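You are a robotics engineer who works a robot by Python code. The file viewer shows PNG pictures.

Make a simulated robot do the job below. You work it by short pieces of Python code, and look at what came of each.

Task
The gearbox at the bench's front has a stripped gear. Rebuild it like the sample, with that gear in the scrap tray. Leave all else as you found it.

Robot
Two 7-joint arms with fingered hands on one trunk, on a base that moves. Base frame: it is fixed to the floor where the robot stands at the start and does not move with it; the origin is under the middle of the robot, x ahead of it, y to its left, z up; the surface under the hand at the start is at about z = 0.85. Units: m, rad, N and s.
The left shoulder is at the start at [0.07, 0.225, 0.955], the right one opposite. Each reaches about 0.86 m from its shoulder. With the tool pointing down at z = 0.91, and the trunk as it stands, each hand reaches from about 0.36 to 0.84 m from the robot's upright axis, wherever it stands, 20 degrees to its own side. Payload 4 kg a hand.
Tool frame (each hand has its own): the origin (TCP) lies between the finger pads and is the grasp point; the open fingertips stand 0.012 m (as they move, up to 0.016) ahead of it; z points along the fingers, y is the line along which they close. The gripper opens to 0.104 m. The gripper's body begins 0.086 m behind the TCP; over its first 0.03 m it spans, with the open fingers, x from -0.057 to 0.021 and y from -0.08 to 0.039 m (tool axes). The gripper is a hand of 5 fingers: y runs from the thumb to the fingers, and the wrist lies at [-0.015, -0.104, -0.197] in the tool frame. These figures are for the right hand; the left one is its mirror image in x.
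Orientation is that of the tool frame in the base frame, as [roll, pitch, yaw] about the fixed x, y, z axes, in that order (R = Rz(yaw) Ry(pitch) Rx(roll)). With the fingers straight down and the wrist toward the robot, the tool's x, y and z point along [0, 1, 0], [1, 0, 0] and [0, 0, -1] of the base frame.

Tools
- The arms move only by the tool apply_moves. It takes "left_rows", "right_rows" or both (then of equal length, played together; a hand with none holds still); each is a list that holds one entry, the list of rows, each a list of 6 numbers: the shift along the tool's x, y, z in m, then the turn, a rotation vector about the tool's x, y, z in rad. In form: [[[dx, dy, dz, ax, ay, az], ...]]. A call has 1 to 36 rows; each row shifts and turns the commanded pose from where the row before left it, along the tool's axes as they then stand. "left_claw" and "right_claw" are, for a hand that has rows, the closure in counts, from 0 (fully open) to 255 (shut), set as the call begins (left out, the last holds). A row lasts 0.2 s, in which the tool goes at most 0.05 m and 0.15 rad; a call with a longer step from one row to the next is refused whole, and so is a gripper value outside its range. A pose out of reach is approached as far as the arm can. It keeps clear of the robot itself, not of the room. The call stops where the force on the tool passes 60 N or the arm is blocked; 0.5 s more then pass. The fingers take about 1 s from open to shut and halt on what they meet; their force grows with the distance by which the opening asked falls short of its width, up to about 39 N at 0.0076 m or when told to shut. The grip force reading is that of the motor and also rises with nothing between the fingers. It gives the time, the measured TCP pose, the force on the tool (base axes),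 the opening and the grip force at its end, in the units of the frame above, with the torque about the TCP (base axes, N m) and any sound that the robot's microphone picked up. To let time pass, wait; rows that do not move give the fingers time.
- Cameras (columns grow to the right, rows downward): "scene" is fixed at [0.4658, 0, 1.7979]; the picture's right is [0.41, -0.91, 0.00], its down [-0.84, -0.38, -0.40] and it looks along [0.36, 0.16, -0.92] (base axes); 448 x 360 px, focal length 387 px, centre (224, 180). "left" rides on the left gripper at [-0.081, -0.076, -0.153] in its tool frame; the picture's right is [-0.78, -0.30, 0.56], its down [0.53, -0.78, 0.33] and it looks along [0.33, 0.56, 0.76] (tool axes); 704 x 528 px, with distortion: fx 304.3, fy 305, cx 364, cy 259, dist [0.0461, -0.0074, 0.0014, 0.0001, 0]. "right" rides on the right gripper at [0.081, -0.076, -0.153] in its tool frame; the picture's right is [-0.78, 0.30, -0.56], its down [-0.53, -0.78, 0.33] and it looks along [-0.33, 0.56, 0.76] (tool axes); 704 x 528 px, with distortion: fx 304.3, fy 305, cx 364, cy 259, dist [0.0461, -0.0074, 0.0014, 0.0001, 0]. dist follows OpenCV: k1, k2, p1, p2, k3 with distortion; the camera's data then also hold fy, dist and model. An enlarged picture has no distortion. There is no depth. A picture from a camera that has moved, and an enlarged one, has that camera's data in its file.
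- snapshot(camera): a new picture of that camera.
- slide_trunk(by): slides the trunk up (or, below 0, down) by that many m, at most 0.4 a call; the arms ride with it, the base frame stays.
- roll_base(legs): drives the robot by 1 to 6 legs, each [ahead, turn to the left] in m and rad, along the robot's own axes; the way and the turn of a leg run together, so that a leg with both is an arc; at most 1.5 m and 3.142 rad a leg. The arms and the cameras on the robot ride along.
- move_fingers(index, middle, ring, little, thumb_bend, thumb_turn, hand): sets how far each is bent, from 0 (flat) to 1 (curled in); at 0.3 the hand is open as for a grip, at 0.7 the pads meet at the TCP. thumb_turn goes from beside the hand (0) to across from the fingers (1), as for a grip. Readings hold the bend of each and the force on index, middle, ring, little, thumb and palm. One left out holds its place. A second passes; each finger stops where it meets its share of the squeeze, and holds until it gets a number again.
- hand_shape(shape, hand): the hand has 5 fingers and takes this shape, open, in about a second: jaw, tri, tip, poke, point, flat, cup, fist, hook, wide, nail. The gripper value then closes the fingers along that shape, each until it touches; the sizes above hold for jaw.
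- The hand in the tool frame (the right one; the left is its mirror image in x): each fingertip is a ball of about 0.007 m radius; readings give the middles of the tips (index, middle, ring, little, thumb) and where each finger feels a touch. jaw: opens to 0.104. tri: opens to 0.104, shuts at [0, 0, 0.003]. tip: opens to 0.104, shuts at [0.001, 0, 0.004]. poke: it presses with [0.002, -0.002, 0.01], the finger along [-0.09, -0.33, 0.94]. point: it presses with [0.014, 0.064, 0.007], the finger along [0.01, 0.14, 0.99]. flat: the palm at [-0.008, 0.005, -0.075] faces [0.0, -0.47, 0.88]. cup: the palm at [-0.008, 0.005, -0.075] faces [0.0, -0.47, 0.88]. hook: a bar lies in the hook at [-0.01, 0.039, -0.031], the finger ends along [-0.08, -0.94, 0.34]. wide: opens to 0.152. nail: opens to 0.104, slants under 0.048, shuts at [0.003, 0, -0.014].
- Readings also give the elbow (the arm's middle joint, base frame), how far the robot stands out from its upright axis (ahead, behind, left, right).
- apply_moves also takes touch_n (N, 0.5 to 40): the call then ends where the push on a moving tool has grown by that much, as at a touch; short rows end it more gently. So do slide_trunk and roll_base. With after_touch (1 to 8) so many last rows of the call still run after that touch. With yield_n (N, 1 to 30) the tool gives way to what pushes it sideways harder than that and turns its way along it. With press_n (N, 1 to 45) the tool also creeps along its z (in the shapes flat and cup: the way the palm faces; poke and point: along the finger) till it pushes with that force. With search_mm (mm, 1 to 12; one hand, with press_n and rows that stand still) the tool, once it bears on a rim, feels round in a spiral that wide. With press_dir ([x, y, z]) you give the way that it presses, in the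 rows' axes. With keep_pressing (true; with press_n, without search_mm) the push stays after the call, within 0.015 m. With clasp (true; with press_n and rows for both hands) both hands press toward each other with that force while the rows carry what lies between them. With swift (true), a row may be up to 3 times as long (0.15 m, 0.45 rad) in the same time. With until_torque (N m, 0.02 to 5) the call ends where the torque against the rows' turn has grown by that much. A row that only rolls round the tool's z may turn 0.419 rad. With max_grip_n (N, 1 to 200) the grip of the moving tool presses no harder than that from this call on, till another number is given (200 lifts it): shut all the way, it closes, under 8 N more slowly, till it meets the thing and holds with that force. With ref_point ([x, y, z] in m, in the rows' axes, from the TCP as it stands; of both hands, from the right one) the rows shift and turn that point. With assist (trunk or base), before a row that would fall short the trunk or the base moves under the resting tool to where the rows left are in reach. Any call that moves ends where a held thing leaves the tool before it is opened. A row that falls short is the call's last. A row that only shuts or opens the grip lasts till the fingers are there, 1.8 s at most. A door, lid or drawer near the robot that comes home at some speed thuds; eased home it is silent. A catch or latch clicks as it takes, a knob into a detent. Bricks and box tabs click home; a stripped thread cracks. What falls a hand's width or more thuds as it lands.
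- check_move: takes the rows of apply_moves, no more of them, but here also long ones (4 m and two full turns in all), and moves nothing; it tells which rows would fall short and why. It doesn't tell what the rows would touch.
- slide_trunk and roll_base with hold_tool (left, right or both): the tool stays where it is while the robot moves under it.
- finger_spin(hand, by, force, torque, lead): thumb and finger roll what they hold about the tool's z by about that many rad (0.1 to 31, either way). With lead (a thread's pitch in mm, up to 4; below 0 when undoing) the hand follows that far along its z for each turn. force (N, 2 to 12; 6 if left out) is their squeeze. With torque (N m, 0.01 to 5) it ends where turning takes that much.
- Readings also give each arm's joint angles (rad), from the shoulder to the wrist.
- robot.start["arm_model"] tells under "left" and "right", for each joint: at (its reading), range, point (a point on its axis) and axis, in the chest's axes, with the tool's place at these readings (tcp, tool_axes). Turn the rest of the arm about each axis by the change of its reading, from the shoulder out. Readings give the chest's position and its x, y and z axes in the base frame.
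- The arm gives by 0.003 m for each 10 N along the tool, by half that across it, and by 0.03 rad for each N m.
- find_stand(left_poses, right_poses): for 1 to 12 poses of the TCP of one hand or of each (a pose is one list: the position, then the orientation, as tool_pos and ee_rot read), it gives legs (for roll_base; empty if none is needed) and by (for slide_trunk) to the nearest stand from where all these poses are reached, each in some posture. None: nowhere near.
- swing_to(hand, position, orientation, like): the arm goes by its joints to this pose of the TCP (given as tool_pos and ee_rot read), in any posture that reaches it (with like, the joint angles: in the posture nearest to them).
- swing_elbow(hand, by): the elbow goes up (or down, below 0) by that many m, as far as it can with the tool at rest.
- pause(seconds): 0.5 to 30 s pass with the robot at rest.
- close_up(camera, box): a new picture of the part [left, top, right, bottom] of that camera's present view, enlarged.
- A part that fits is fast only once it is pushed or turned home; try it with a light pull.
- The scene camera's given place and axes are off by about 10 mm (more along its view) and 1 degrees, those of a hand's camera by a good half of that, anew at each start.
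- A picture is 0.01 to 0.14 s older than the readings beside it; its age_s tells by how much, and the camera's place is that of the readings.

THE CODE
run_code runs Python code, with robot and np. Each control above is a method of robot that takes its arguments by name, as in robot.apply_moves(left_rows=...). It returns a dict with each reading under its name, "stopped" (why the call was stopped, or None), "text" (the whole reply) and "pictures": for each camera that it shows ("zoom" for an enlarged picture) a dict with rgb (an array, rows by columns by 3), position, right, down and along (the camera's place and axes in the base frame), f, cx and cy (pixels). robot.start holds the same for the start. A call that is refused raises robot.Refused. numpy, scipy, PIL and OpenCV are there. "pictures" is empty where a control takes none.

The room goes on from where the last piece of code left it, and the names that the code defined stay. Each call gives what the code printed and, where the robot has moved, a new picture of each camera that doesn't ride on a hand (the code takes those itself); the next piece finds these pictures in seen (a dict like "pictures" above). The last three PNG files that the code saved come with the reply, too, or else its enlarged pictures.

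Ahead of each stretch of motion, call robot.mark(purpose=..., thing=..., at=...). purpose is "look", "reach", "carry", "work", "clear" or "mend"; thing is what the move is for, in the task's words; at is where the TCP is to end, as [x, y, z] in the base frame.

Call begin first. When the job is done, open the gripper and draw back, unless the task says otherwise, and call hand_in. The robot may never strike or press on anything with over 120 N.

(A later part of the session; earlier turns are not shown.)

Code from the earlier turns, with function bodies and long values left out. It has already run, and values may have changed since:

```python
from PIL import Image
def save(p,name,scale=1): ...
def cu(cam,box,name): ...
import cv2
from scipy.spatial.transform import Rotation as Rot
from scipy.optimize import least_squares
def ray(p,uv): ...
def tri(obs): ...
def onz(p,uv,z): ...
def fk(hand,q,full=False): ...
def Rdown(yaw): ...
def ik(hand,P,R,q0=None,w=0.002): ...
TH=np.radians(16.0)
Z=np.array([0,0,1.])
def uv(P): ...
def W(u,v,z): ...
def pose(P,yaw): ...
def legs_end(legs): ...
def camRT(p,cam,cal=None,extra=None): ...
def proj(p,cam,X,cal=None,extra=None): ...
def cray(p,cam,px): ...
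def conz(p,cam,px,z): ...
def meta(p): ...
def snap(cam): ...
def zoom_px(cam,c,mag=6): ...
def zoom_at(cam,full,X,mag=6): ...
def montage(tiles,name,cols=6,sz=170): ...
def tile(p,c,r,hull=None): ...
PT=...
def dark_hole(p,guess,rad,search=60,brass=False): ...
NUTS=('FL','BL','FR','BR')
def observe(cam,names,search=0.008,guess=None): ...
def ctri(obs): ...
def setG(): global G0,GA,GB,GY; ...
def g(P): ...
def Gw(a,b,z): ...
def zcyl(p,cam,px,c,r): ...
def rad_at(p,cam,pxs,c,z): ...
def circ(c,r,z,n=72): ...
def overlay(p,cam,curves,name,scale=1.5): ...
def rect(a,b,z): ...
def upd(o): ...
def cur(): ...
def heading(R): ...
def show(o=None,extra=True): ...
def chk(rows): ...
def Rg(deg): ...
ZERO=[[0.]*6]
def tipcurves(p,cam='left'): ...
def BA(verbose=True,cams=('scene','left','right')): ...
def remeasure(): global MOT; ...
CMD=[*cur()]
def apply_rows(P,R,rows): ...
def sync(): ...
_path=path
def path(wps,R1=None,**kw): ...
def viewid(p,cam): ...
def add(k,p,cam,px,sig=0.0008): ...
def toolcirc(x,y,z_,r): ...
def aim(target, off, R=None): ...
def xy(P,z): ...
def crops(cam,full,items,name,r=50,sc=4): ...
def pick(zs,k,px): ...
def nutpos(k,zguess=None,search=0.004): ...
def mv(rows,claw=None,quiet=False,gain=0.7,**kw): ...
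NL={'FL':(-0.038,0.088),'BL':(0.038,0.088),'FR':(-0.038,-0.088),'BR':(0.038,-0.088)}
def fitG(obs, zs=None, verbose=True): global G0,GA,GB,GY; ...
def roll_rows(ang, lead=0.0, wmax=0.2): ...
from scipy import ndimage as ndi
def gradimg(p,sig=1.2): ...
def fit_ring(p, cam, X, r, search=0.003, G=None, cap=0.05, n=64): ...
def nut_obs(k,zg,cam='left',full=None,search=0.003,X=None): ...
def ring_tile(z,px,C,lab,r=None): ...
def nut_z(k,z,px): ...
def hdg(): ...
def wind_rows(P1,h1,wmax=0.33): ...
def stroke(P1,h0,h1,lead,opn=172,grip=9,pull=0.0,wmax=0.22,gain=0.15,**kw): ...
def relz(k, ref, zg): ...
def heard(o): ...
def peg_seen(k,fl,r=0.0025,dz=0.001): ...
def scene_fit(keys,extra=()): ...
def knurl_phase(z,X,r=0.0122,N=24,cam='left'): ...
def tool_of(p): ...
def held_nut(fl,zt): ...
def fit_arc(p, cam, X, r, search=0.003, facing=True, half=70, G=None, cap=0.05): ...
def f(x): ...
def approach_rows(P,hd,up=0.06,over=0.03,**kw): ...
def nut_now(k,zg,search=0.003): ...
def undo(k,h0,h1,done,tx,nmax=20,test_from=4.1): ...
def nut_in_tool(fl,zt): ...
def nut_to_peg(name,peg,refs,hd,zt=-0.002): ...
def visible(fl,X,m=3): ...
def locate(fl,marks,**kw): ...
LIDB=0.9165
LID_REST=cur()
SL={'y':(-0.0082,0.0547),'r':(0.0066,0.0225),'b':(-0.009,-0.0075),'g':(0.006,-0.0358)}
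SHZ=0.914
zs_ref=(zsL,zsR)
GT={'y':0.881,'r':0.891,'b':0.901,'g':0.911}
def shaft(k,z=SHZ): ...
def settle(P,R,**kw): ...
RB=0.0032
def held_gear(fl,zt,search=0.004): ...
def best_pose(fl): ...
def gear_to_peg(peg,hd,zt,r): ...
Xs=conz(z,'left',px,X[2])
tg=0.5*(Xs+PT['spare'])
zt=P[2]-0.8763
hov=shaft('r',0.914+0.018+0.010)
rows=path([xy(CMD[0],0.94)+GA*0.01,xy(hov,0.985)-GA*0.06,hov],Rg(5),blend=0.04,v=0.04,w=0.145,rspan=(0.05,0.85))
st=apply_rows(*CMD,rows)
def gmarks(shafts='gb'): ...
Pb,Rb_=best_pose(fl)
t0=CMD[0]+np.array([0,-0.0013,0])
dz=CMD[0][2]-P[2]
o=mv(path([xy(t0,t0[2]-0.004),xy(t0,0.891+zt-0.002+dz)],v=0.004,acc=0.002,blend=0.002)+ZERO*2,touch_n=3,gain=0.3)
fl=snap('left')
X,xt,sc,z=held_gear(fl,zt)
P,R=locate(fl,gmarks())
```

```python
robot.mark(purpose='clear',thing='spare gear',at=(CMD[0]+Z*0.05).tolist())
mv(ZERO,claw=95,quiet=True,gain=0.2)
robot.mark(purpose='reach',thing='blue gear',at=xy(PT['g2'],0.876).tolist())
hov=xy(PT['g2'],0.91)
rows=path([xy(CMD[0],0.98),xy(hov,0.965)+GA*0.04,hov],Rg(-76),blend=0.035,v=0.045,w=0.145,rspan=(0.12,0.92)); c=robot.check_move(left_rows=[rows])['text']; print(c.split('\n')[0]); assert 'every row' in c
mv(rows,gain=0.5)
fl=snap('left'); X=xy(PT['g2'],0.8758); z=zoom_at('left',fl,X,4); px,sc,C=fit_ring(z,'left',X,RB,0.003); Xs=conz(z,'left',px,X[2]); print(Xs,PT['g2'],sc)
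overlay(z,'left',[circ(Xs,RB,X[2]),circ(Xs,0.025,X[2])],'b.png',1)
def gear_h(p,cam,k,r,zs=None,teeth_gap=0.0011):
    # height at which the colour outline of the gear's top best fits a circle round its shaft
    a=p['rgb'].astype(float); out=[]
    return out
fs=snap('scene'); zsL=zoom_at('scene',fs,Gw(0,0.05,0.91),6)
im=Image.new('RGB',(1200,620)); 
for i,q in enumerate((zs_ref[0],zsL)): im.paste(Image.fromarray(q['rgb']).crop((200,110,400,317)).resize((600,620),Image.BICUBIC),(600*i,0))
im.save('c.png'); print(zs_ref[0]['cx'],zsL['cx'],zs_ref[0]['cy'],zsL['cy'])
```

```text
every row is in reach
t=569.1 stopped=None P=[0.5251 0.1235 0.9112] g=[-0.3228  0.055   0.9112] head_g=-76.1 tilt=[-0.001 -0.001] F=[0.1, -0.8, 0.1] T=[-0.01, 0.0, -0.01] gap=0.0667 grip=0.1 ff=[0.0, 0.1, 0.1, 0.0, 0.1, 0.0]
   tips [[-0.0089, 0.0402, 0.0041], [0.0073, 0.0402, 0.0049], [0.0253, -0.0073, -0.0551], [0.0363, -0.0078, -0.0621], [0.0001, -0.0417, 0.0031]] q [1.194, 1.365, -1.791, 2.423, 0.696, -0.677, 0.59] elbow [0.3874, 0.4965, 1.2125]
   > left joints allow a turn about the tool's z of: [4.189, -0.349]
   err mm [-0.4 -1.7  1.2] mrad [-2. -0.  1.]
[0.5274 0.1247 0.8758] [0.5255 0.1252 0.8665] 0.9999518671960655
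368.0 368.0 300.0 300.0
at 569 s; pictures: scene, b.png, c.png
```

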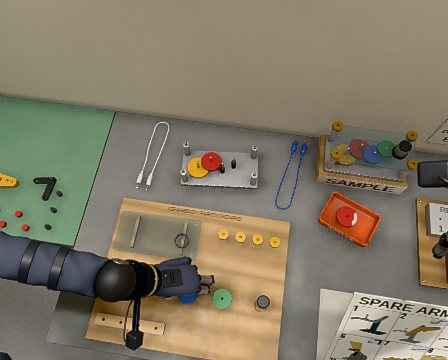

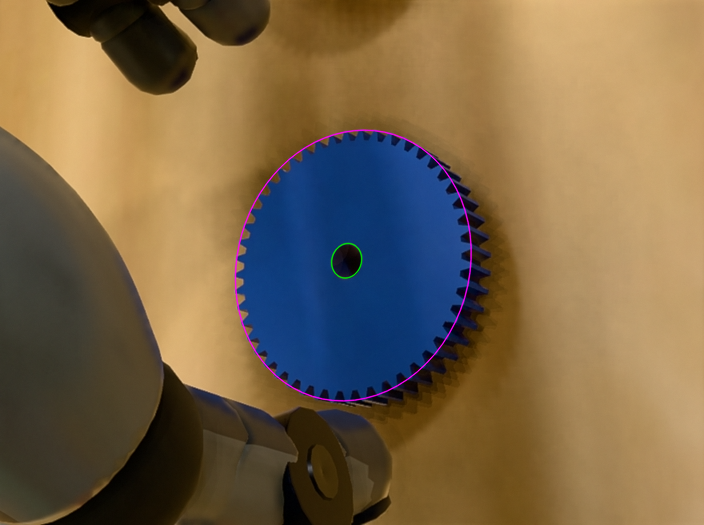

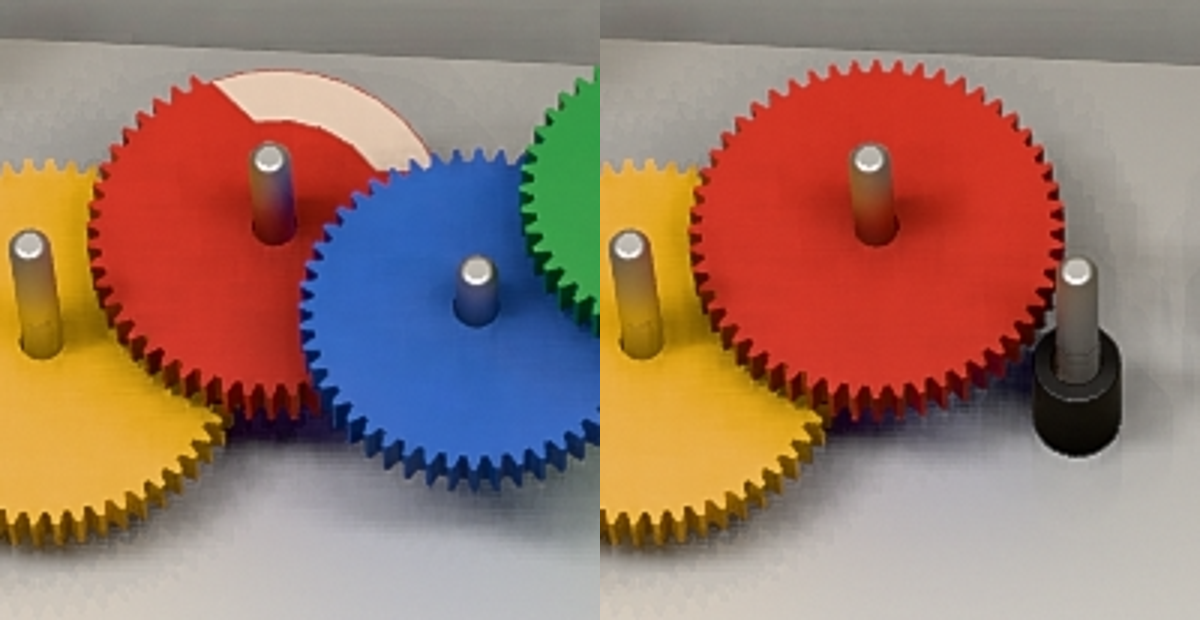

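```python
def fetch_gear(name,k,tg,hd0,hd1,ztop,r,claw):
    settle(xy(tg,ztop),Rg(hd0),claw=claw,gain=0.5)
    o=mv(ZERO*3,claw=255,max_grip_n=12,gain=0); assert 2*r-0.016<o['left_finger_gap']<2*r
    fl=snap('left'); P,R=best_pose(fl); zt=P[2]-ztop; print('zt',zt)
    robot.mark(purpose='carry',thing=name,at=shaft(k,GT[k]).tolist())
    o=mv(path([CMD[0]+Z*0.015],v=0.005,acc=0.003),touch_n=4,gain=0.3,quiet=True); assert not o['stopped']
    hov=shaft(k,0.914+0.018+0.010)
    rows=path([xy(CMD[0],0.945)+GA*0.01,xy(hov,0.985)-GA*0.06,hov],Rg(hd1),blend=0.04,v=0.04,w=0.145,rspan=(0.05,0.85)); c=robot.check_move(left_rows=[rows])['text']; assert 'every row' in c,c
    mv(rows,gain=0.5)
    fl=snap('left'); X,xt,sc,z=held_gear(fl,zt); print('in tool',xt,sc)
    P,R=locate(fl,gmarks('g' if k=='b' else ''),show_='c.png'); Pb,Rb_=best_pose(fl)
    d1=shaft(k)-(P+R@(xt+[0,0,0.018])); d2=shaft(k)-(Pb+Rb_@(xt+[0,0,0.018])); print('shift vis',d1,'shift kin',d2)
    overlay(z,'left',[circ(X,RB,X[2]),circ(X,r,X[2]),circ(shaft(k),0.0025,SHZ)],'b.png',1.5)
    return zt,xt,P,d1
zt,xt,P,d1=fetch_gear('blue gear','b',0.5*(Xs+PT['g2']),-76,-15,0.8758,0.025,95)
```

```text
t=570.4 stopped=None P=[0.5259 0.1258 0.875 ] g=[-0.3213  0.0568  0.875 ] head_g=-76.1 tilt=[0. 0.] F=[0.6, -0.3, -0.9] T=[-0.01, 0.0, 0.02] gap=0.0667 grip=0.0 ff=[0.0, 0.1, 0.0, 0.0, 0.0, 0.1]
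   tips [[-0.0089, 0.0402, 0.0041], [0.0073, 0.0402, 0.0049], [0.0253, -0.0073, -0.0551], [0.0363, -0.0078, -0.0621], [0.0001, -0.0417, 0.0031]] q [1.096, 1.319, -1.805, 2.349, 0.56, -0.618, 0.654] elbow [0.3979, 0.4948, 1.1991]
   > left joints allow a turn about the tool's z of: [4.189, -2.094]
   err mm [-0.6  0.8 -0.8] mrad [1. 0. 1.]
t=572.3 stopped=None P=[0.5261 0.1256 0.8752] g=[-0.3211  0.0566  0.8752] head_g=-76.1 tilt=[0. 0.] F=[-0.4, -0.8, -0.6] T=[-0.02, 0.0, 0.0] gap=0.0397 grip=11.8 ff=[5.8, 5.3, 0.0, 0.1, 10.9, 0.1]
   tips [[-0.0091, 0.0266, 0.0042], [0.0092, 0.0261, 0.0036], [0.0246, -0.0068, -0.0597], [0.0357, -0.0062, -0.0663], [-0.0006, -0.0301, 0.0029]] q [1.098, 1.319, -1.805, 2.349, 0.559, -0.62, 0.656] elbow [0.3979, 0.4948, 1.1991]
   > left_mean force: [0.23, -0.25, -0.14]
   > left_touch: [[-0.0075, 0.0212, 0.0042], [0.0068, 0.021, 0.0038], -, -, [0.0003, -0.0239, 0.0032]]
   > left joints allow a turn about the tool's z of: [4.189, -2.094]
   err mm [-0.1  0.2 -0.2] mrad [0. 0. 1.]
zt -0.0007738926241379618
t=576.6 stopped=None P=[0.8394 0.1806 0.9425] g=[-0.0095 -0.0072  0.9425] head_g=-14.8 tilt=[ 0.005 -0.003] F=[-0.8, 0.0, -0.1] T=[-0.01, 0.0, 0.03] gap=0.0391 grip=11.6 ff=[5.6, 5.4, 0.0, 0.0, 10.9, 0.1]
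   tips [[-0.0089, 0.0247, 0.0034], [0.0092, 0.0261, 0.0036], [0.0257, -0.0048, -0.0668], [0.0369, -0.0051, -0.071], [0.0003, -0.0301, 0.0029]] q [1.328, 0.878, -1.546, 1.52, 0.827, -1.073, 1.148] elbow [0.5151, 0.3971, 1.1949]
   > left_touch: [[-0.0071, 0.021, 0.0043], [0.0061, 0.021, 0.0038], -, -, [0.0006, -0.025, 0.0034]]
   > left joints allow a turn about the tool's z of: [1.92, -1.92]
   err mm [-0.6  0.1  0.5] mrad [-4.  5. -3.]
in tool [ 0.001  -0.0004 -0.0008] 0.9999997624014442
  locate: pic [0.8406 0.1821 0.9429] read [0.8394 0.1806 0.9425] fit [0.8393 0.1813 0.9426] n 4 res [-0.  -0.3  0.3 -0.2 -0.6 -0.3  0.2  1.1]
shift vis [ 0.0012 -0.0018 -0.0113] shift kin [ 0.0005 -0.0018 -0.0115]
at 577 s; pictures: scene, c.png, b.png
```

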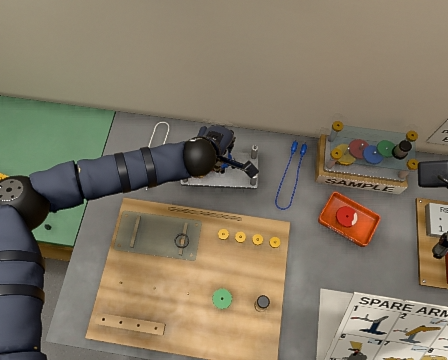

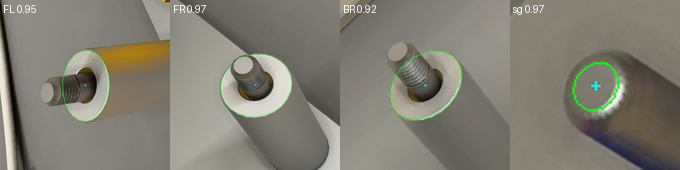

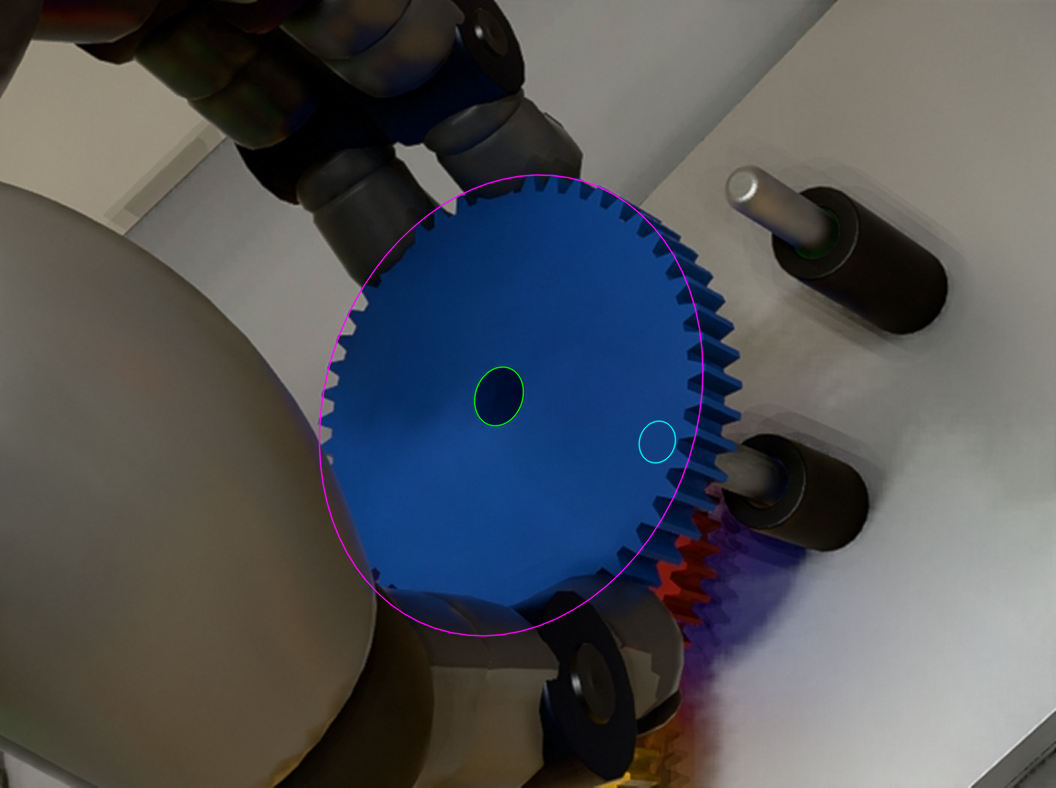

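```python
def seat_gear(k,zt,P,d1):
    t0=CMD[0]+d1*[1,1,0]; dz=CMD[0][2]-P[2]
    o=mv(path([xy(t0,t0[2]-0.005),xy(t0,GT[k]+zt-0.002+dz)],v=0.004,acc=0.002,blend=0.002)+ZERO*2,touch_n=3,gain=0.3)
    fl=snap('left'); X,xt,sc,z=held_gear(fl,zt); print('in tool',xt,sc); P,R=locate(fl,gmarks('')); print('gear top',g(P+R@xt),'want',SL[k],GT[k]); save(z,'b.png',1.5)
seat_gear('b',zt,P,d1*[0.85,0.85,1])
```

```text
t=579.9 stopped=stopped in row 14 (left hand): the force on the tool changed by as much as was asked; the commanded pose now lies on the row's line, as far along as the tool got P=[0.841  0.1781 0.9008] g=[-0.0089 -0.0102  0.9008] head_g=-14.9 tilt=[ 0.005 -0.001] F=[-0.1, 0.2, 1.7] T=[0.02, 0.01, 0.0] gap=0.0393 grip=11.4 ff=[6.6, 6.0, 0.1, 0.0, 11.5, 0.1]
   tips [[-0.0079, 0.0259, 0.004], [0.0092, 0.0261, 0.0036], [0.0257, -0.0048, -0.0668], [0.0369, -0.0051, -0.071], [0.0, -0.0303, 0.0027]] q [1.281, 0.843, -1.592, 1.461, 0.778, -0.995, 1.196] elbow [0.5208, 0.3865, 1.1761]
   > left_touch: [[-0.007, 0.0206, 0.0039], [0.0073, 0.0207, 0.0041], -, -, [-0.0001, -0.0247, 0.0032]]
   > left joints allow a turn about the tool's z of: [1.745, -1.745]
   > stopped in row 14 (left hand): the force on the tool changed by as much as was asked; the commanded pose now lies on the row's line, as far along as the tool got
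   err mm [ 0.3 -0.9  2.9] mrad [ 0.  2. -1.]
in tool [ 0.0028  0.0008 -0.0007] 0.8328611154992094
  locate: pic [0.8427 0.18   0.9007] read [0.841  0.1781 0.9008] fit [0.8409 0.1794 0.9009] n 3 res [ 0.   0.1  0.3 -0.3 -0.5  0.4]
gear top [-0.007  -0.0065  0.9017] want (-0.009, -0.0075) 0.901
at 580 s; pictures: scene, b.png
```

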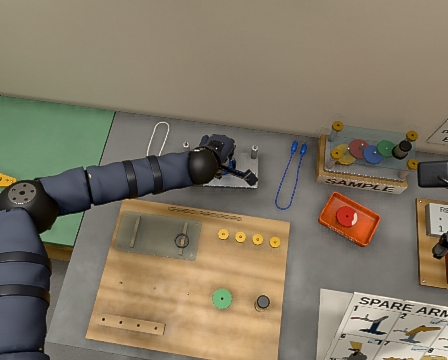

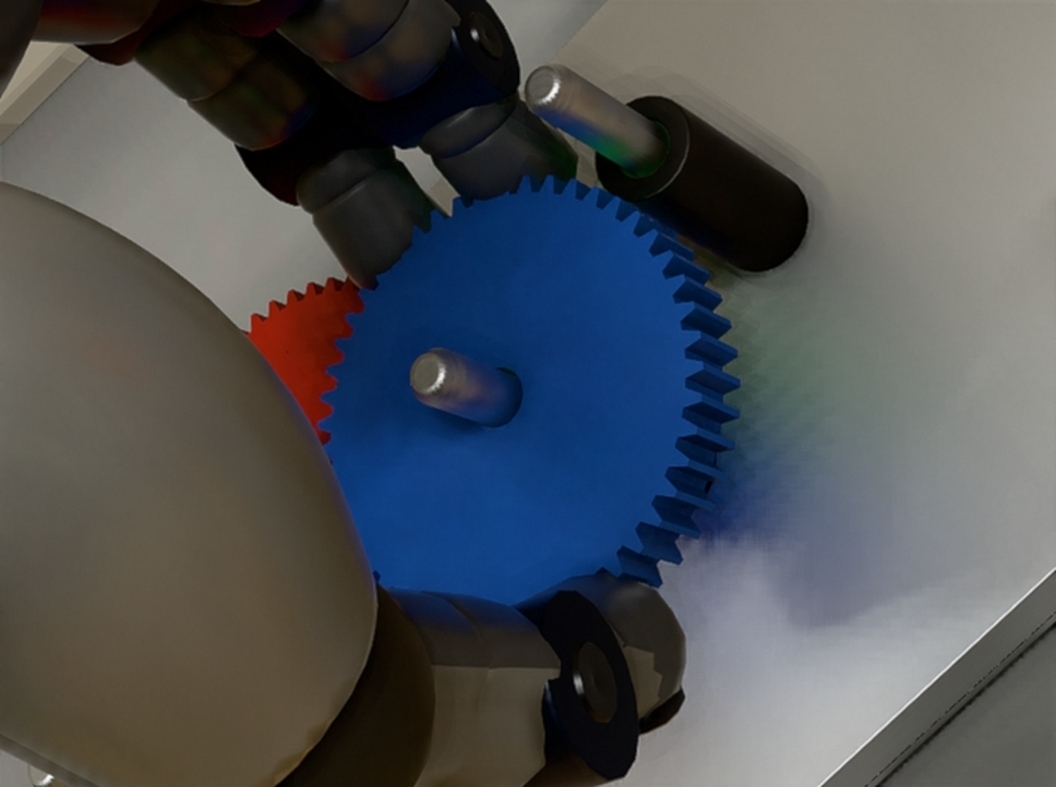

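```python
robot.mark(purpose='clear',thing='blue gear',at=(CMD[0]+Z*0.05).tolist())
mv(ZERO,claw=102,quiet=True,gain=0.2)
robot.mark(purpose='reach',thing='green gear',at=xy(PT['g3'],0.876).tolist())
hov=xy(PT['g3'],0.91)
rows=path([xy(CMD[0],0.98),xy(hov,0.965)+GA*0.04,hov],Rg(-55),blend=0.035,v=0.045,w=0.145,rspan=(0.12,0.92)); c=robot.check_move(left_rows=[rows])['text']; assert 'every row' in c,c
mv(rows,gain=0.5)
fl=snap('left'); X=xy(PT['g3'],0.8758); z=zoom_at('left',fl,X,4); px,sc,C=fit_ring(z,'left',X,RB,0.003); Xs=conz(z,'left',px,X[2]); print(Xs,PT['g3'],sc)
assert sc>0.9 and np.linalg.norm((Xs-PT['g3'])[:2])<0.004
fs=snap('scene'); zsL=zoom_at('scene',fs,Gw(0,0.05,0.91),6)
im=Image.new('RGB',(1200,620)); 
for i,q in enumerate((zs_ref[0],zsL)): im.paste(Image.fromarray(q['rgb']).crop((240,110,440,317)).resize((600,620),Image.BICUBIC),(600*i,0))
im.save('a.png')
zt,xt,P,d1=fetch_gear('green gear','g',0.5*(Xs+PT['g3']),-55,8,0.8758,0.023,102)
```

```text
t=584.4 stopped=None P=[0.5461 0.0485 0.9101] g=[-0.3308 -0.0225  0.9101] head_g=-55.0 tilt=[-0.001  0.002] F=[0.6, 0.1, -0.2] T=[0.0, 0.0, 0.01] gap=0.0625 grip=0.0 ff=[0.0, 0.0, 0.0, 0.0, 0.1, 0.0]
   tips [[-0.0089, 0.0388, 0.0033], [0.008, 0.0378, 0.0039], [0.0247, -0.0077, -0.0555], [0.0367, -0.0078, -0.0622], [0.0002, -0.0388, 0.003]] q [1.154, 0.981, -1.726, 2.416, 0.421, -1.166, 1.26] elbow [0.4795, 0.4219, 1.1636]
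   > left joints allow a turn about the tool's z of: [4.189, -1.571]
   err mm [-1.   0.4  0.1] mrad [ 2. -2. -0.]
[0.5483 0.0483 0.8758] [0.5471 0.0481 0.8665] 0.9999992753497101
t=585.7 stopped=None P=[0.5492 0.0501 0.8756] g=[-0.3274 -0.0221  0.8756] head_g=-55.0 tilt=[0.001 0.001] F=[0.7, -0.6, -0.1] T=[0.01, 0.02, 0.04] gap=0.0625 grip=0.1 ff=[0.1, 0.0, 0.0, 0.0, 0.1, 0.0]
   tips [[-0.0089, 0.0388, 0.0033], [0.008, 0.0378, 0.0039], [0.0247, -0.0077, -0.0555], [0.0367, -0.0078, -0.0622], [0.0002, -0.0388, 0.003]] q [1.073, 0.965, -1.749, 2.342, 0.321, -1.107, 1.272] elbow [0.4753, 0.4218, 1.1439]
   > left joints allow a turn about the tool's z of: [0.873, -1.745]
   err mm [ 1.5  1.9 -0.2] mrad [ 2. -0. -0.]
t=587.9 stopped=None P=[0.5495 0.0502 0.8756] g=[-0.327  -0.0222  0.8756] head_g=-55.0 tilt=[-0.001  0.002] F=[0.2, -0.3, 0.7] T=[0.02, 0.03, 0.02] gap=0.0354 grip=11.9 ff=[6.0, 5.2, 0.0, 0.0, 10.8, 0.0]
   tips [[-0.0088, 0.0236, 0.004], [0.0083, 0.0233, 0.0038], [0.0249, -0.0073, -0.0636], [0.0361, -0.0071, -0.068], [0.0003, -0.0269, 0.0026]] q [1.073, 0.967, -1.749, 2.342, 0.321, -1.105, 1.272] elbow [0.4756, 0.4208, 1.1446]
   > left_mean force: [0.2, -0.15, 0.13]
   > left_touch: [[-0.0078, 0.0208, 0.0046], [0.0057, 0.0196, 0.0046], -, -, [0.0001, -0.0232, 0.0037]]
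   > left joints allow a turn about the tool's z of: [0.873, -1.745]
   err mm [ 1.1  1.1 -0.1] mrad [ 1. -2. -0.]
zt -0.00015948557920164586
t=592.4 stopped=None P=[0.8638 0.1586 0.9427] g=[ 0.0051 -0.0367  0.9427] head_g=7.8 tilt=[0.002 0.   ] F=[-1.0, 0.4, -0.3] T=[0.01, 0.01, 0.01] gap=0.0351 grip=12.0 ff=[6.1, 5.1, 0.0, 0.1, 10.8, 0.2]
   tips [[-0.0088, 0.0236, 0.004], [0.0083, 0.0233, 0.0038], [0.0251, -0.0041, -0.0651], [0.0368, -0.0052, -0.0704], [-0.0007, -0.0269, 0.0031]] q [1.311, 0.674, -1.485, 1.339, 0.744, -1.344, 1.471] elbow [0.545, 0.3369, 1.1795]
   > left_touch: [[-0.0081, 0.0203, 0.0042], [0.0061, 0.0188, 0.0039], -, -, [-0.0016, -0.023, 0.0035]]
   > left joints allow a turn about the tool's z of: [2.094, -1.222]
   err mm [-0.5 -1.1  0.7] mrad [-1.  2.  4.]
in tool [-0.0021  0.0001 -0.0002] 0.9999943106652015
  locate: pic [0.8631 0.1609 0.9435] read [0.8638 0.1586 0.9427] fit [0.8633 0.1594 0.9431] n 3 res [ 0.3  0.6  0.  -0.3 -0.2 -0.1]
shift vis [-0.0001  0.0021 -0.0112] shift kin [-0.0002  0.0017 -0.0112]
at 592 s; pictures: scene, a.png, c.png, b.png
```

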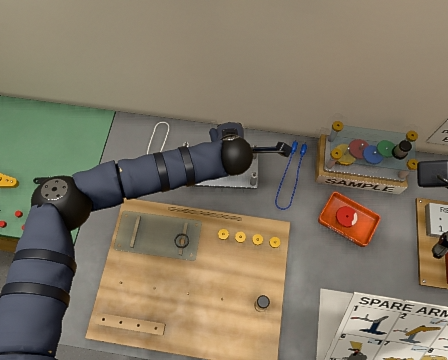

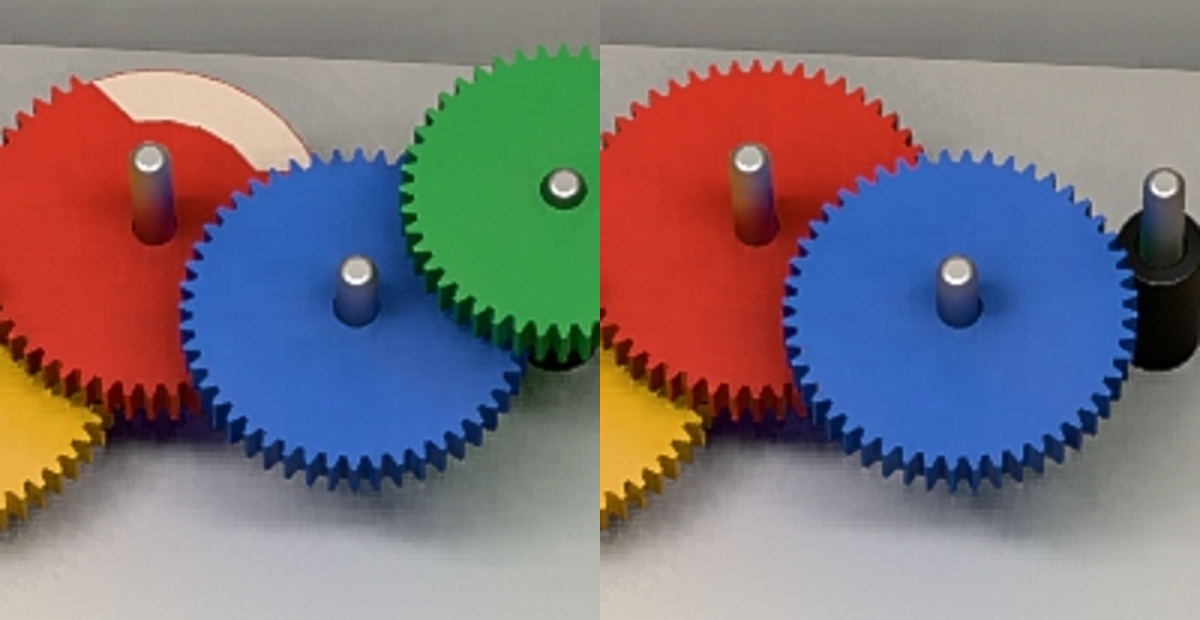

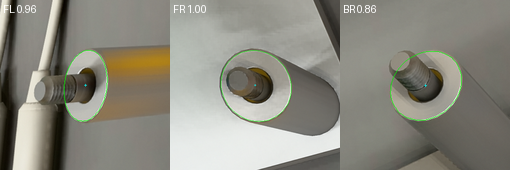

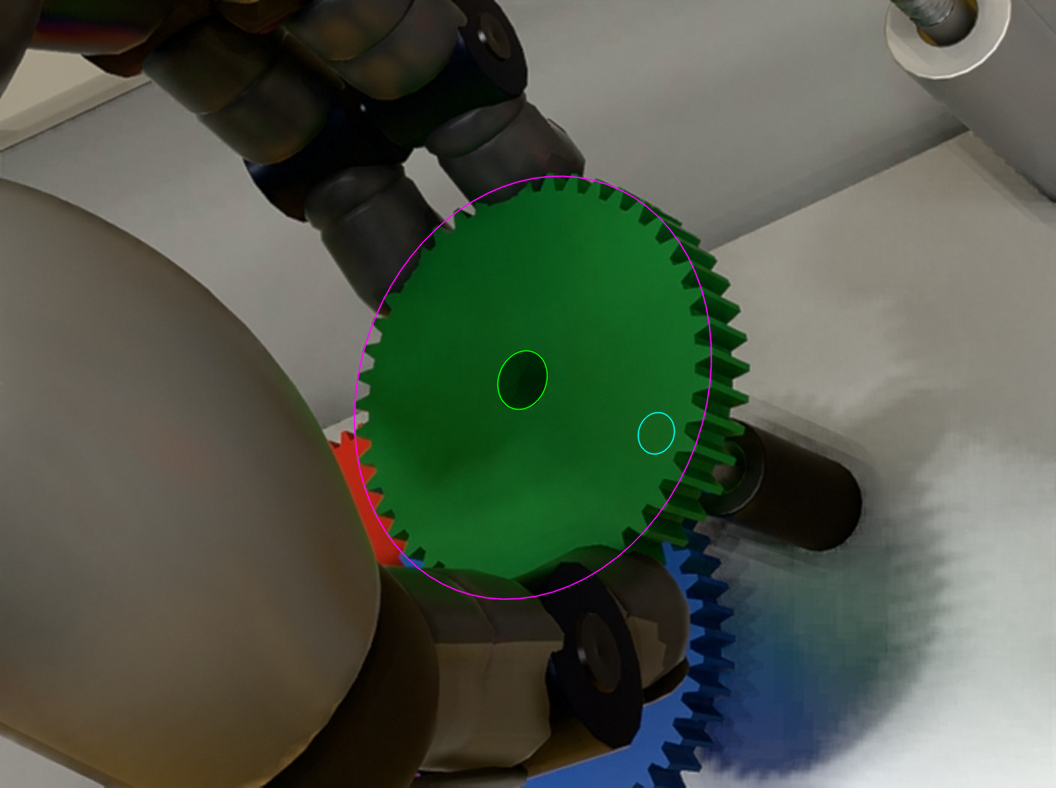

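```python
seat_gear('g',zt,P,d1*[0.8,0.8,1])
```

```text
t=595.1 stopped=stopped in row 11 (left hand): the force on the tool changed by as much as was asked; the commanded pose now lies on the row's line, as far along as the tool got P=[0.8632 0.1614 0.911 ] g=[ 0.0056 -0.0338  0.911 ] head_g=7.8 tilt=[0.002 0.   ] F=[0.3, 0.4, 0.6] T=[-0.05, 0.04, 0.0] gap=0.0351 grip=12.4 ff=[6.1, 5.5, 0.0, 0.0, 11.1, 0.1]
   tips [[-0.0088, 0.0236, 0.004], [0.0083, 0.0233, 0.0038], [0.0251, -0.0041, -0.0651], [0.0368, -0.0052, -0.0704], [-0.0007, -0.0269, 0.0031]] q [1.257, 0.658, -1.491, 1.295, 0.705, -1.29, 1.489] elbow [0.5395, 0.3316, 1.1696]
   > left_touch: [[-0.0081, 0.0201, 0.004], [0.006, 0.0187, 0.0044], -, -, [-0.0006, -0.0224, 0.0028]]
   > left joints allow a turn about the tool's z of: [1.92, -1.047]
   > stopped in row 11 (left hand): the force on the tool changed by as much as was asked; the commanded pose now lies on the row's line, as far along as the tool got
   err mm [-0.8  0.6  2.9] mrad [-0.  1.  2.]
in tool [-0.0014  0.0002 -0.0002] 0.9943253973555958
  locate: pic [0.8647 0.1615 0.9113] read [0.8632 0.1614 0.911 ] fit [0.8636 0.1616 0.9112] n 3 res [ 0.   0.4  0.2 -0.5 -0.2  0.3]
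gear top [ 0.0064 -0.0351  0.9113] want (0.006, -0.0358) 0.911
at 595 s; pictures: scene, b.png
```

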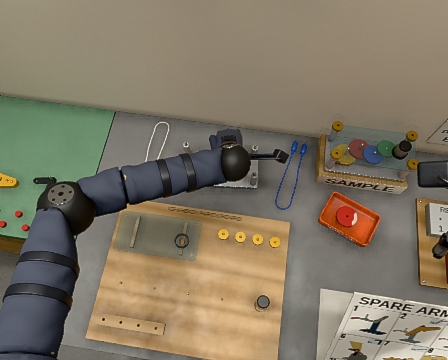

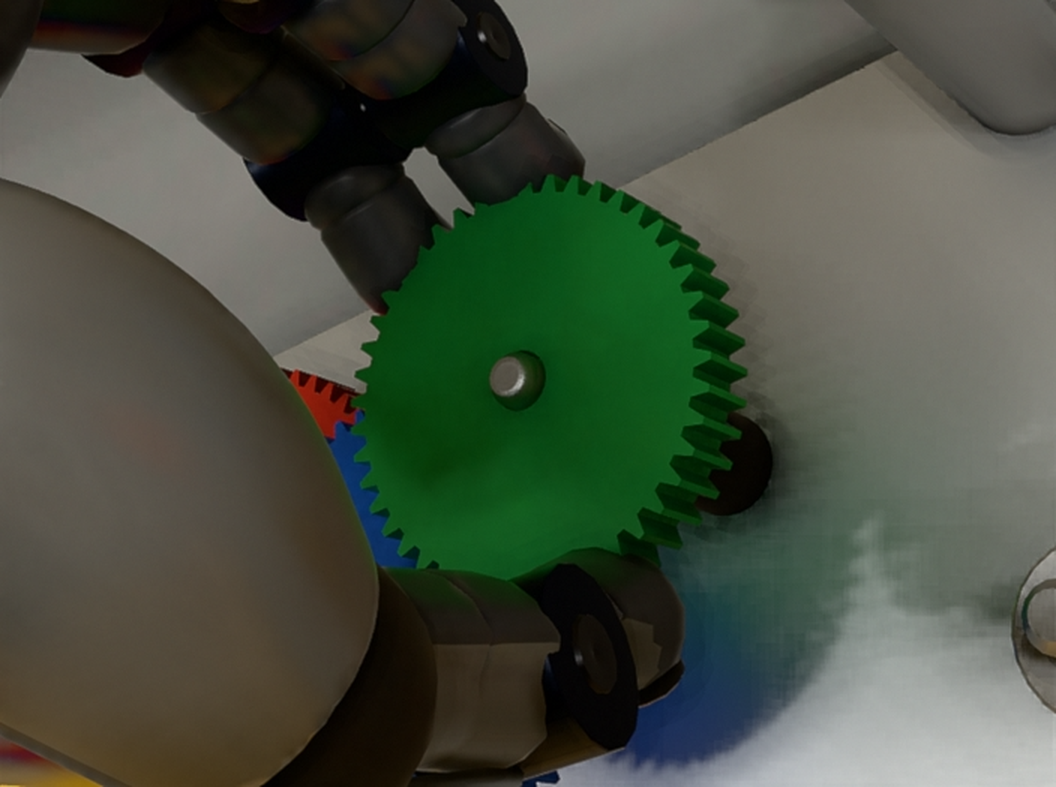

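```python
robot.mark(purpose='clear',thing='green gear',at=(CMD[0]+Z*0.05).tolist())
mv(ZERO,claw=102,quiet=True,gain=0.2)
RLH=0.0036
def lid_pts(c,R): return {k:c+R@np.array([*NL[k],0]) for k in NUTS}
Rl=Rot.from_euler('z',TH).as_matrix(); cl=xy(LID_REST[0],0.877)+Rl@np.array([0,0.004,0])
fs=snap('scene'); T=[]; q={}
for k,X in lid_pts(cl,Rl).items():
    z=zoom_at('scene',fs,X); px,sc,C=fit_ring(z,'scene',X,RLH,0.005); T.append(ring_tile(z,px,C,f'{k} {sc:.2f}')); q[k]=conz(z,'scene',px,X[2])
montage(T,'a.png',cols=4); cl=np.mean(list(q.values()),0); b=q['FL']+q['BL']-q['FR']-q['BR']; yl=np.arctan2(b[1],b[0])-np.pi/2; print(cl,np.degrees(yl),{k:np.round(Rot.from_euler('z',-yl).apply(v-cl),4) for k,v in q.items()})
```

```text
[0.6176 0.2503 0.877 ] 16.76331968236691 {'FL': array([-0.038,  0.088,  0.   ]), 'BL': array([0.038 , 0.0878, 0.    ]), 'FR': array([-0.0378, -0.088 ,  0.    ]), 'BR': array([ 0.0378, -0.0878,  0.    ])}
at 597 s; pictures: scene, a.png
```

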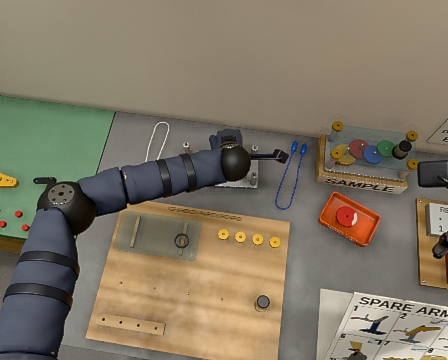

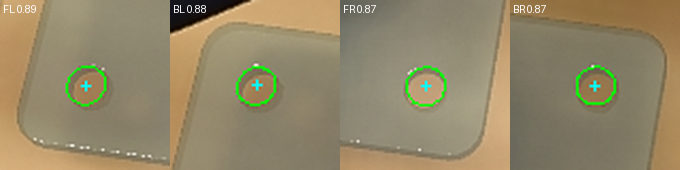

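```python
tg=cl+Rot.from_euler('z',yl).apply([0,-0.006,0]); hd=np.degrees(yl-GY)-0.5
robot.mark(purpose='reach',thing='cover',at=xy(tg,0.876).tolist())
mv(approach_rows(xy(tg,0.915),hd,up=0.065,over=0.045),gain=0.5)
upd(robot.hand_shape(shape='wide',hand='left'))
mv(path([xy(tg,0.8762)],Rg(hd),v=0.01,acc=0.005),claw=58,gain=0.5)
fl=snap('left'); P,R=best_pose(fl); print('best',P)
o=mv(ZERO*4,claw=255,max_grip_n=16,gain=0); assert 0.09<o['left_finger_gap']<0.102
robot.mark(purpose='carry',thing='cover',at=Gw(0,-0.006,0.921).tolist())
o=mv(path([CMD[0]+Z*0.02],v=0.006,acc=0.003),touch_n=6,gain=0.3)
fl=snap('left'); save(fl,'l.png',1.5)
```

```text
t=599.6 stopped=None P=[0.6192 0.2439 0.9138] g=[-0.1911  0.1325  0.9138] head_g=-5.2 tilt=[-0.005  0.001] F=[-0.6, 0.5, -0.4] T=[-0.02, 0.0, -0.03] gap=0.0625 grip=0.1 ff=[0.0, 0.0, 0.0, 0.0, 0.0, 0.0]
   tips [[-0.0078, 0.0377, 0.0042], [0.0085, 0.0379, 0.0033], [0.0247, -0.0077, -0.055], [0.0359, -0.0084, -0.0622], [0.0001, -0.0388, 0.0026]] q [1.056, 1.361, -1.564, 2.307, 0.473, -1.278, 1.67] elbow [0.3883, 0.4953, 1.2041]
   > left joints allow a turn about the tool's z of: [0.873, -1.571]
   err mm [-0.2 -0.7 -1.2] mrad [ 3. -4. -0.]
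t=602.3 stopped=None P=[0.6196 0.2464 0.8757] g=[-0.1898  0.1346  0.8757] head_g=-5.2 tilt=[-0.001 -0.009] F=[0.7, 0.0, 0.0] T=[-0.01, -0.01, 0.01] gap=0.1168 grip=0.1 ff=[0.0, 0.1, 0.0, 0.1, 0.0, 0.0]
   tips [[-0.0062, 0.0648, -0.0012], [0.0112, 0.0654, -0.0007], [0.0277, 0.0655, -0.0023], [0.0432, 0.0638, -0.0241], [-0.0001, -0.0661, -0.0023]] q [0.977, 1.318, -1.597, 2.239, 0.363, -1.229, 1.733] elbow [0.3942, 0.4902, 1.1918]
   > left joints allow a turn about the tool's z of: [0.873, -1.571]
   err mm [ 0.2  1.8 -0.5] mrad [-9. -4. -1.]
best [0.6197 0.2467 0.876 ]
t=604.1 stopped=None P=[0.6198 0.2449 0.8759] g=[-0.1902  0.1332  0.8759] head_g=-5.3 tilt=[-0.002 -0.003] F=[0.0, 0.5, 2.3] T=[-0.03, 0.14, -0.02] gap=0.0963 grip=15.7 ff=[7.6, 4.6, 2.4, 0.1, 15.8, 0.0]
   tips [[-0.006, 0.0542, 0.004], [0.0112, 0.0532, 0.0035], [0.0283, 0.0526, -0.0002], [0.0431, 0.0501, -0.0151], [0.0, -0.0571, 0.0017]] q [0.979, 1.318, -1.597, 2.241, 0.368, -1.227, 1.728] elbow [0.3942, 0.4902, 1.1918]
   > left_mean force: [-0.08, 0.1, 0.61]
   > left_touch: [[-0.0059, 0.0474, 0.0016], [0.011, 0.0488, 0.004], [0.0278, 0.0485, 0.002], -, [0.0009, -0.0526, 0.0023]]
   > left joints allow a turn about the tool's z of: [0.873, -1.571]
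   err mm [ 0.3 -0.6 -0. ] mrad [ 2. -1.  1.]
t=605.5 stopped=None P=[0.6214 0.2452 0.8975] g=[-0.1886  0.1329  0.8975] head_g=-5.2 tilt=[-0.002 -0.006] F=[0.0, -0.7, -0.8] T=[0.0, 0.0, 0.02] gap=0.0937 grip=16.0 ff=[7.7, 4.5, 2.4, 0.1, 14.6, 0.1]
   tips [[-0.006, 0.0542, 0.004], [0.0112, 0.0532, 0.0035], [0.0283, 0.0526, -0.0002], [0.0431, 0.0501, -0.0151], [0.0, -0.0571, 0.0017]] q [1.007, 1.34, -1.567, 2.276, 0.417, -1.258, 1.696] elbow [0.3921, 0.4933, 1.2015]
   > left_touch: [[-0.0061, 0.0492, 0.002], [0.0105, 0.0477, 0.0039], [0.0279, 0.0482, 0.0019], -, [0.0003, -0.0517, 0.0012]]
   > left joints allow a turn about the tool's z of: [0.873, -1.571]
   err mm [ 1.9 -0.3  1.5] mrad [-1. -2. -1.]
at 606 s; pictures: scene, l.png
```

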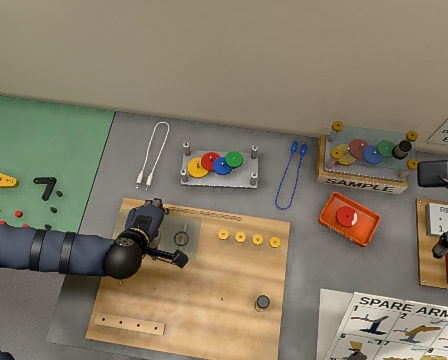

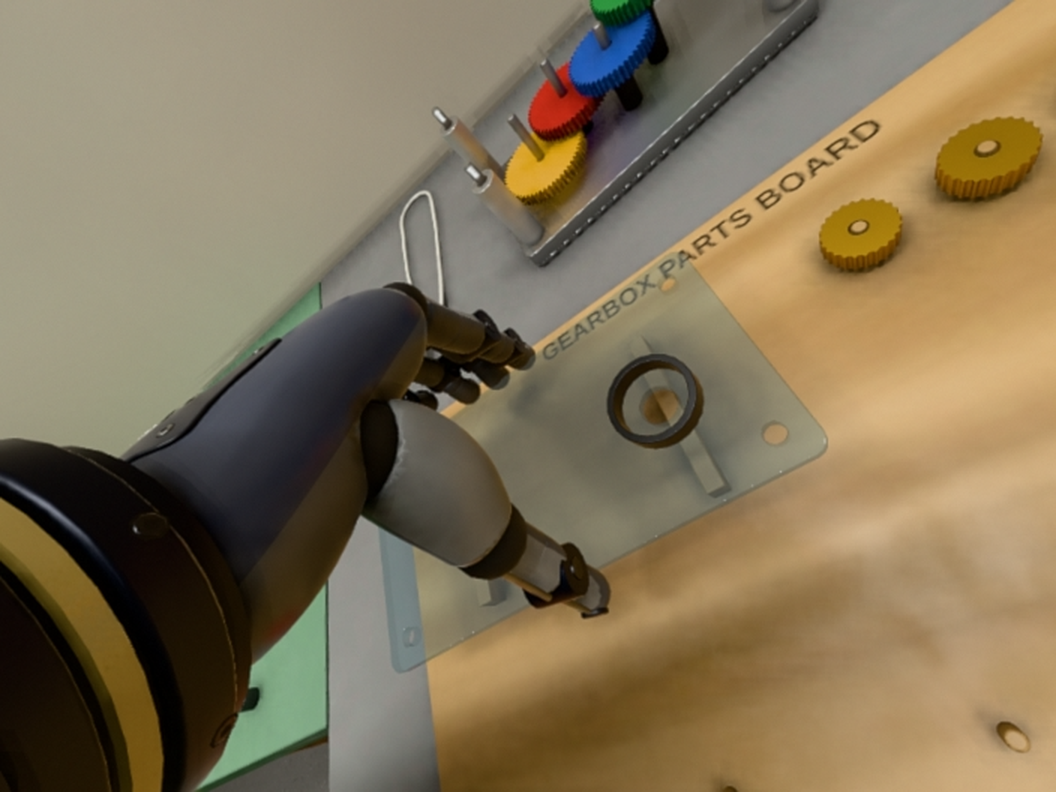

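```python
LIDT_POSE=[np.array([0.006,-0.002,-0.001]),np.array([[0,1,0],[1,0,0],[0,0,-1.]])]  # centre of top face and axes (a,b,up as columns) in the tool frame
COL=np.array([-0.0078,-0.0598,0.006])
def lid_in_tool(fl,keys=('FR','BR','FL'),search=0.004,name='a.png',fitcol=False):
    P,R=tool_of(fl); c,A=LIDT_POSE; ob=[];T=[]
    feats=[(k,np.array([*NL[k],0]),RLH) for k in keys]+[('colO',COL,0.0173),('colI',COL,0.0143)]
    for k,l,r in feats:
        X=P+R@(c+A@l); z=zoom_at('left',fl,X,6 if r<0.01 else 5); px,sc,C=fit_ring(z,'left',X,r,search,cap=0.03 if r<0.01 else 0.1); T.append(ring_tile(z,px,C,f'{k} {sc:.2f}',r=0.75*np.ptp(C,axis=0).max()+20)); ob.append((k,l,z,px))
    def f(x):
        A2=Rot.from_rotvec(x[3:]).as_matrix()@A
        return np.r_[np.concatenate([(proj(z,'left',P+R@(c+x[:3]+A2@l))-px)/z['f']/(0.0007 if k in NUTS else 0.0014) for k,l,z,px in ob]),x[:3]/0.005,x[3:]/0.05]
    s=least_squares(f,np.zeros(6),x_scale=1e-3); montage(T,name,cols=5,sz=210)
    c2=c+s.x[:3]; A2=Rot.from_rotvec(s.x[3:]).as_matrix()@A; sd=np.sqrt(np.diag(np.linalg.inv(s.jac.T@s.jac)))
    print('lid centre',c2,'rot deg',np.round(np.degrees(Rot.from_matrix(A2@np.array([[0,1,0],[1,0,0],[0,0,-1.]]).T).as_rotvec()),2),'res',np.round(s.fun[:2*len(ob)],1),'sd',np.round(sd*1000,1))
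    return c2,A2
LIDT_POSE=list(lid_in_tool(fl))
```

```text
lid centre [ 0.0052 -0.0024 -0.    ] rot deg [ 0.19 -1.32 -0.63] res [-4.3 -3.3  2.7 -3.7 -0.7  0.8  2.9  6.4  3.3  6.5] sd [0.1 0.2 0.2 7.6 4.8 1.5]
at 606 s; pictures: a.png
```

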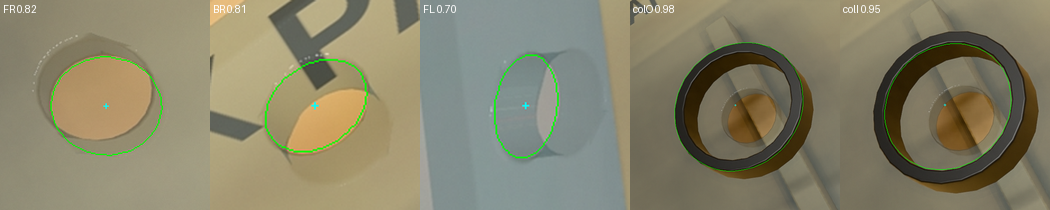

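```python
def fit_curve(p,C,nr,S,cap=0.04):
    gx,gy=gradimg(p)
    def score(D):
        xs=C[None,:,0]+D[:,0:1]-.5; ys=C[None,:,1]+D[:,1:2]-.5; tot=0
        for c in range(3): tot=tot+(ndi.map_coordinates(gx[c],[ys,xs],order=1)*nr[:,0]+ndi.map_coordinates(gy[c],[ys,xs],order=1)*nr[:,1])**2
        return (np.tanh(np.sqrt(tot)/cap)).mean(1)
    gr=np.arange(-S,S+.1,1.0); D=np.array(np.meshgrid(gr,gr)).reshape(2,-1).T; s=score(D); d=D[s.argmax()]
    gr=np.arange(-1.5,1.6,.25); D=d+np.array(np.meshgrid(gr,gr)).reshape(2,-1).T; s=score(D); return D[s.argmax()],s.max()
def normals(C):
    tg=np.roll(C,-1,0)-np.roll(C,1,0); nr=np.c_[tg[:,1],-tg[:,0]]; return nr/np.linalg.norm(nr,axis=1)[:,None]
def fit_hole(p,X,r,th,search):
    C1=proj(p,'left',circ(X,r,X[2],61))[:-1]; C2=proj(p,'left',circ(X,r,X[2]-th,61))[:-1]; R,t=camRT(p,'left'); sc=p['f']/((X-t)@R[:,2])
    i1=np.array([cv2.pointPolygonTest(C2.astype(np.float32),tuple(map(float,q)),False)>0 for q in C1]); i2=np.array([cv2.pointPolygonTest(C1.astype(np.float32),tuple(map(float,q)),False)>0 for q in C2])
    C=np.r_[C1[i1],C2[i2],C1[i1],C2[i2],C1[~i1],C2[~i2]]; n1,n2=normals(C1),normals(C2); nr=np.r_[n1[i1],n2[i2],n1[i1],n2[i2],n1[~i1],n2[~i2]]
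    d,s=fit_curve(p,C,nr,search*sc,0.03); return proj(p,'left',X)+d,s,np.r_[C1,C1[:1],C2,C2[:1]]+d
P,R=tool_of(fl); X=P+R@(LIDT_POSE[0]+LIDT_POSE[1]@np.array([*NL['FR'],0])); z=zoom_at('left',fl,X)
for r in(0.0035,0.0036,0.0037,0.0038,0.0039): print(r,[round(fit_hole(z,X,r,th,0.003)[1],3) for th in(0.004,0.005,0.006)])
RLH=0.00375
def lid_in_tool(fl,keys=('FR','BR','FL'),search=0.004,name='a.png',usecol=True):
    P,R=tool_of(fl); c,A=LIDT_POSE; ob=[];T=[]
    for k,l,r in [(k,np.array([*NL[k],0]),RLH) for k in keys]+[('colO',COL,0.0175),('colI',COL,0.0143)]:
        X=P+R@(c+A@l); z=zoom_at('left',fl,X,6 if r<0.01 else 5)
        px,sc,C=fit_hole(z,X,r,0.005,search) if r<0.01 else fit_ring(z,'left',X,r,search,cap=0.1)
        T.append(ring_tile(z,px,C,f'{k} {sc:.2f}',r=0.75*np.ptp(C,axis=0).max()+20)); ob.append((k,l,z,px))
    def f(x):
        A2=Rot.from_rotvec(x[3:]).as_matrix()@A
        return np.r_[np.concatenate([(proj(z,'left',P+R@(c+x[:3]+A2@l))-px)/z['f']/(0.0007 if k in NUTS else (0.0014 if usecol else 0.05)) for k,l,z,px in ob]),x[:3]/0.005,x[3:]/0.05]
    s=least_squares(f,np.zeros(6),x_scale=1e-3); montage(T,name,cols=5,sz=210)
    c2=c+s.x[:3]; A2=Rot.from_rotvec(s.x[3:]).as_matrix()@A; sd=np.sqrt(np.diag(np.linalg.inv(s.jac.T@s.jac)))
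    print('lid centre',c2,'rot deg',np.round(np.degrees(Rot.from_matrix(A2@np.array([[0,1,0],[1,0,0],[0,0,-1.]]).T).as_rotvec()),2),'res',np.round(s.fun[:2*len(ob)],1),'sd',np.round(sd*1000,1))
    return c2,A2
lid_in_tool(fl,usecol=False); LIDT_POSE=list(lid_in_tool(fl))
```

```text
0.0035 [np.float64(0.736), np.float64(0.611), np.float64(0.585)]
0.0036 [np.float64(0.8), np.float64(0.82), np.float64(0.645)]
0.0037 [np.float64(0.853), np.float64(0.918), np.float64(0.801)]
0.0038 [np.float64(0.853), np.float64(0.905), np.float64(0.88)]
0.0039 [np.float64(0.758), np.float64(0.829), np.float64(0.81)]
lid centre [ 0.0053 -0.0016  0.0009] rot deg [ 0.37 -0.68 -1.09] res [-0.   0.   0.  -0.   0.   0.   0.1  0.1  0.1  0.1] sd [ 0.1  0.2  0.3 10.2  7.2  2.1]
lid centre [ 0.0052 -0.0019  0.0005] rot deg [ 1.53 -1.43 -0.93] res [-1.6 -1.7  0.9 -1.5 -0.4  0.1  1.   2.9  1.7  3.4] sd [0.1 0.2 0.2 7.1 4.7 1.6]
at 606 s; pictures: a.png
```

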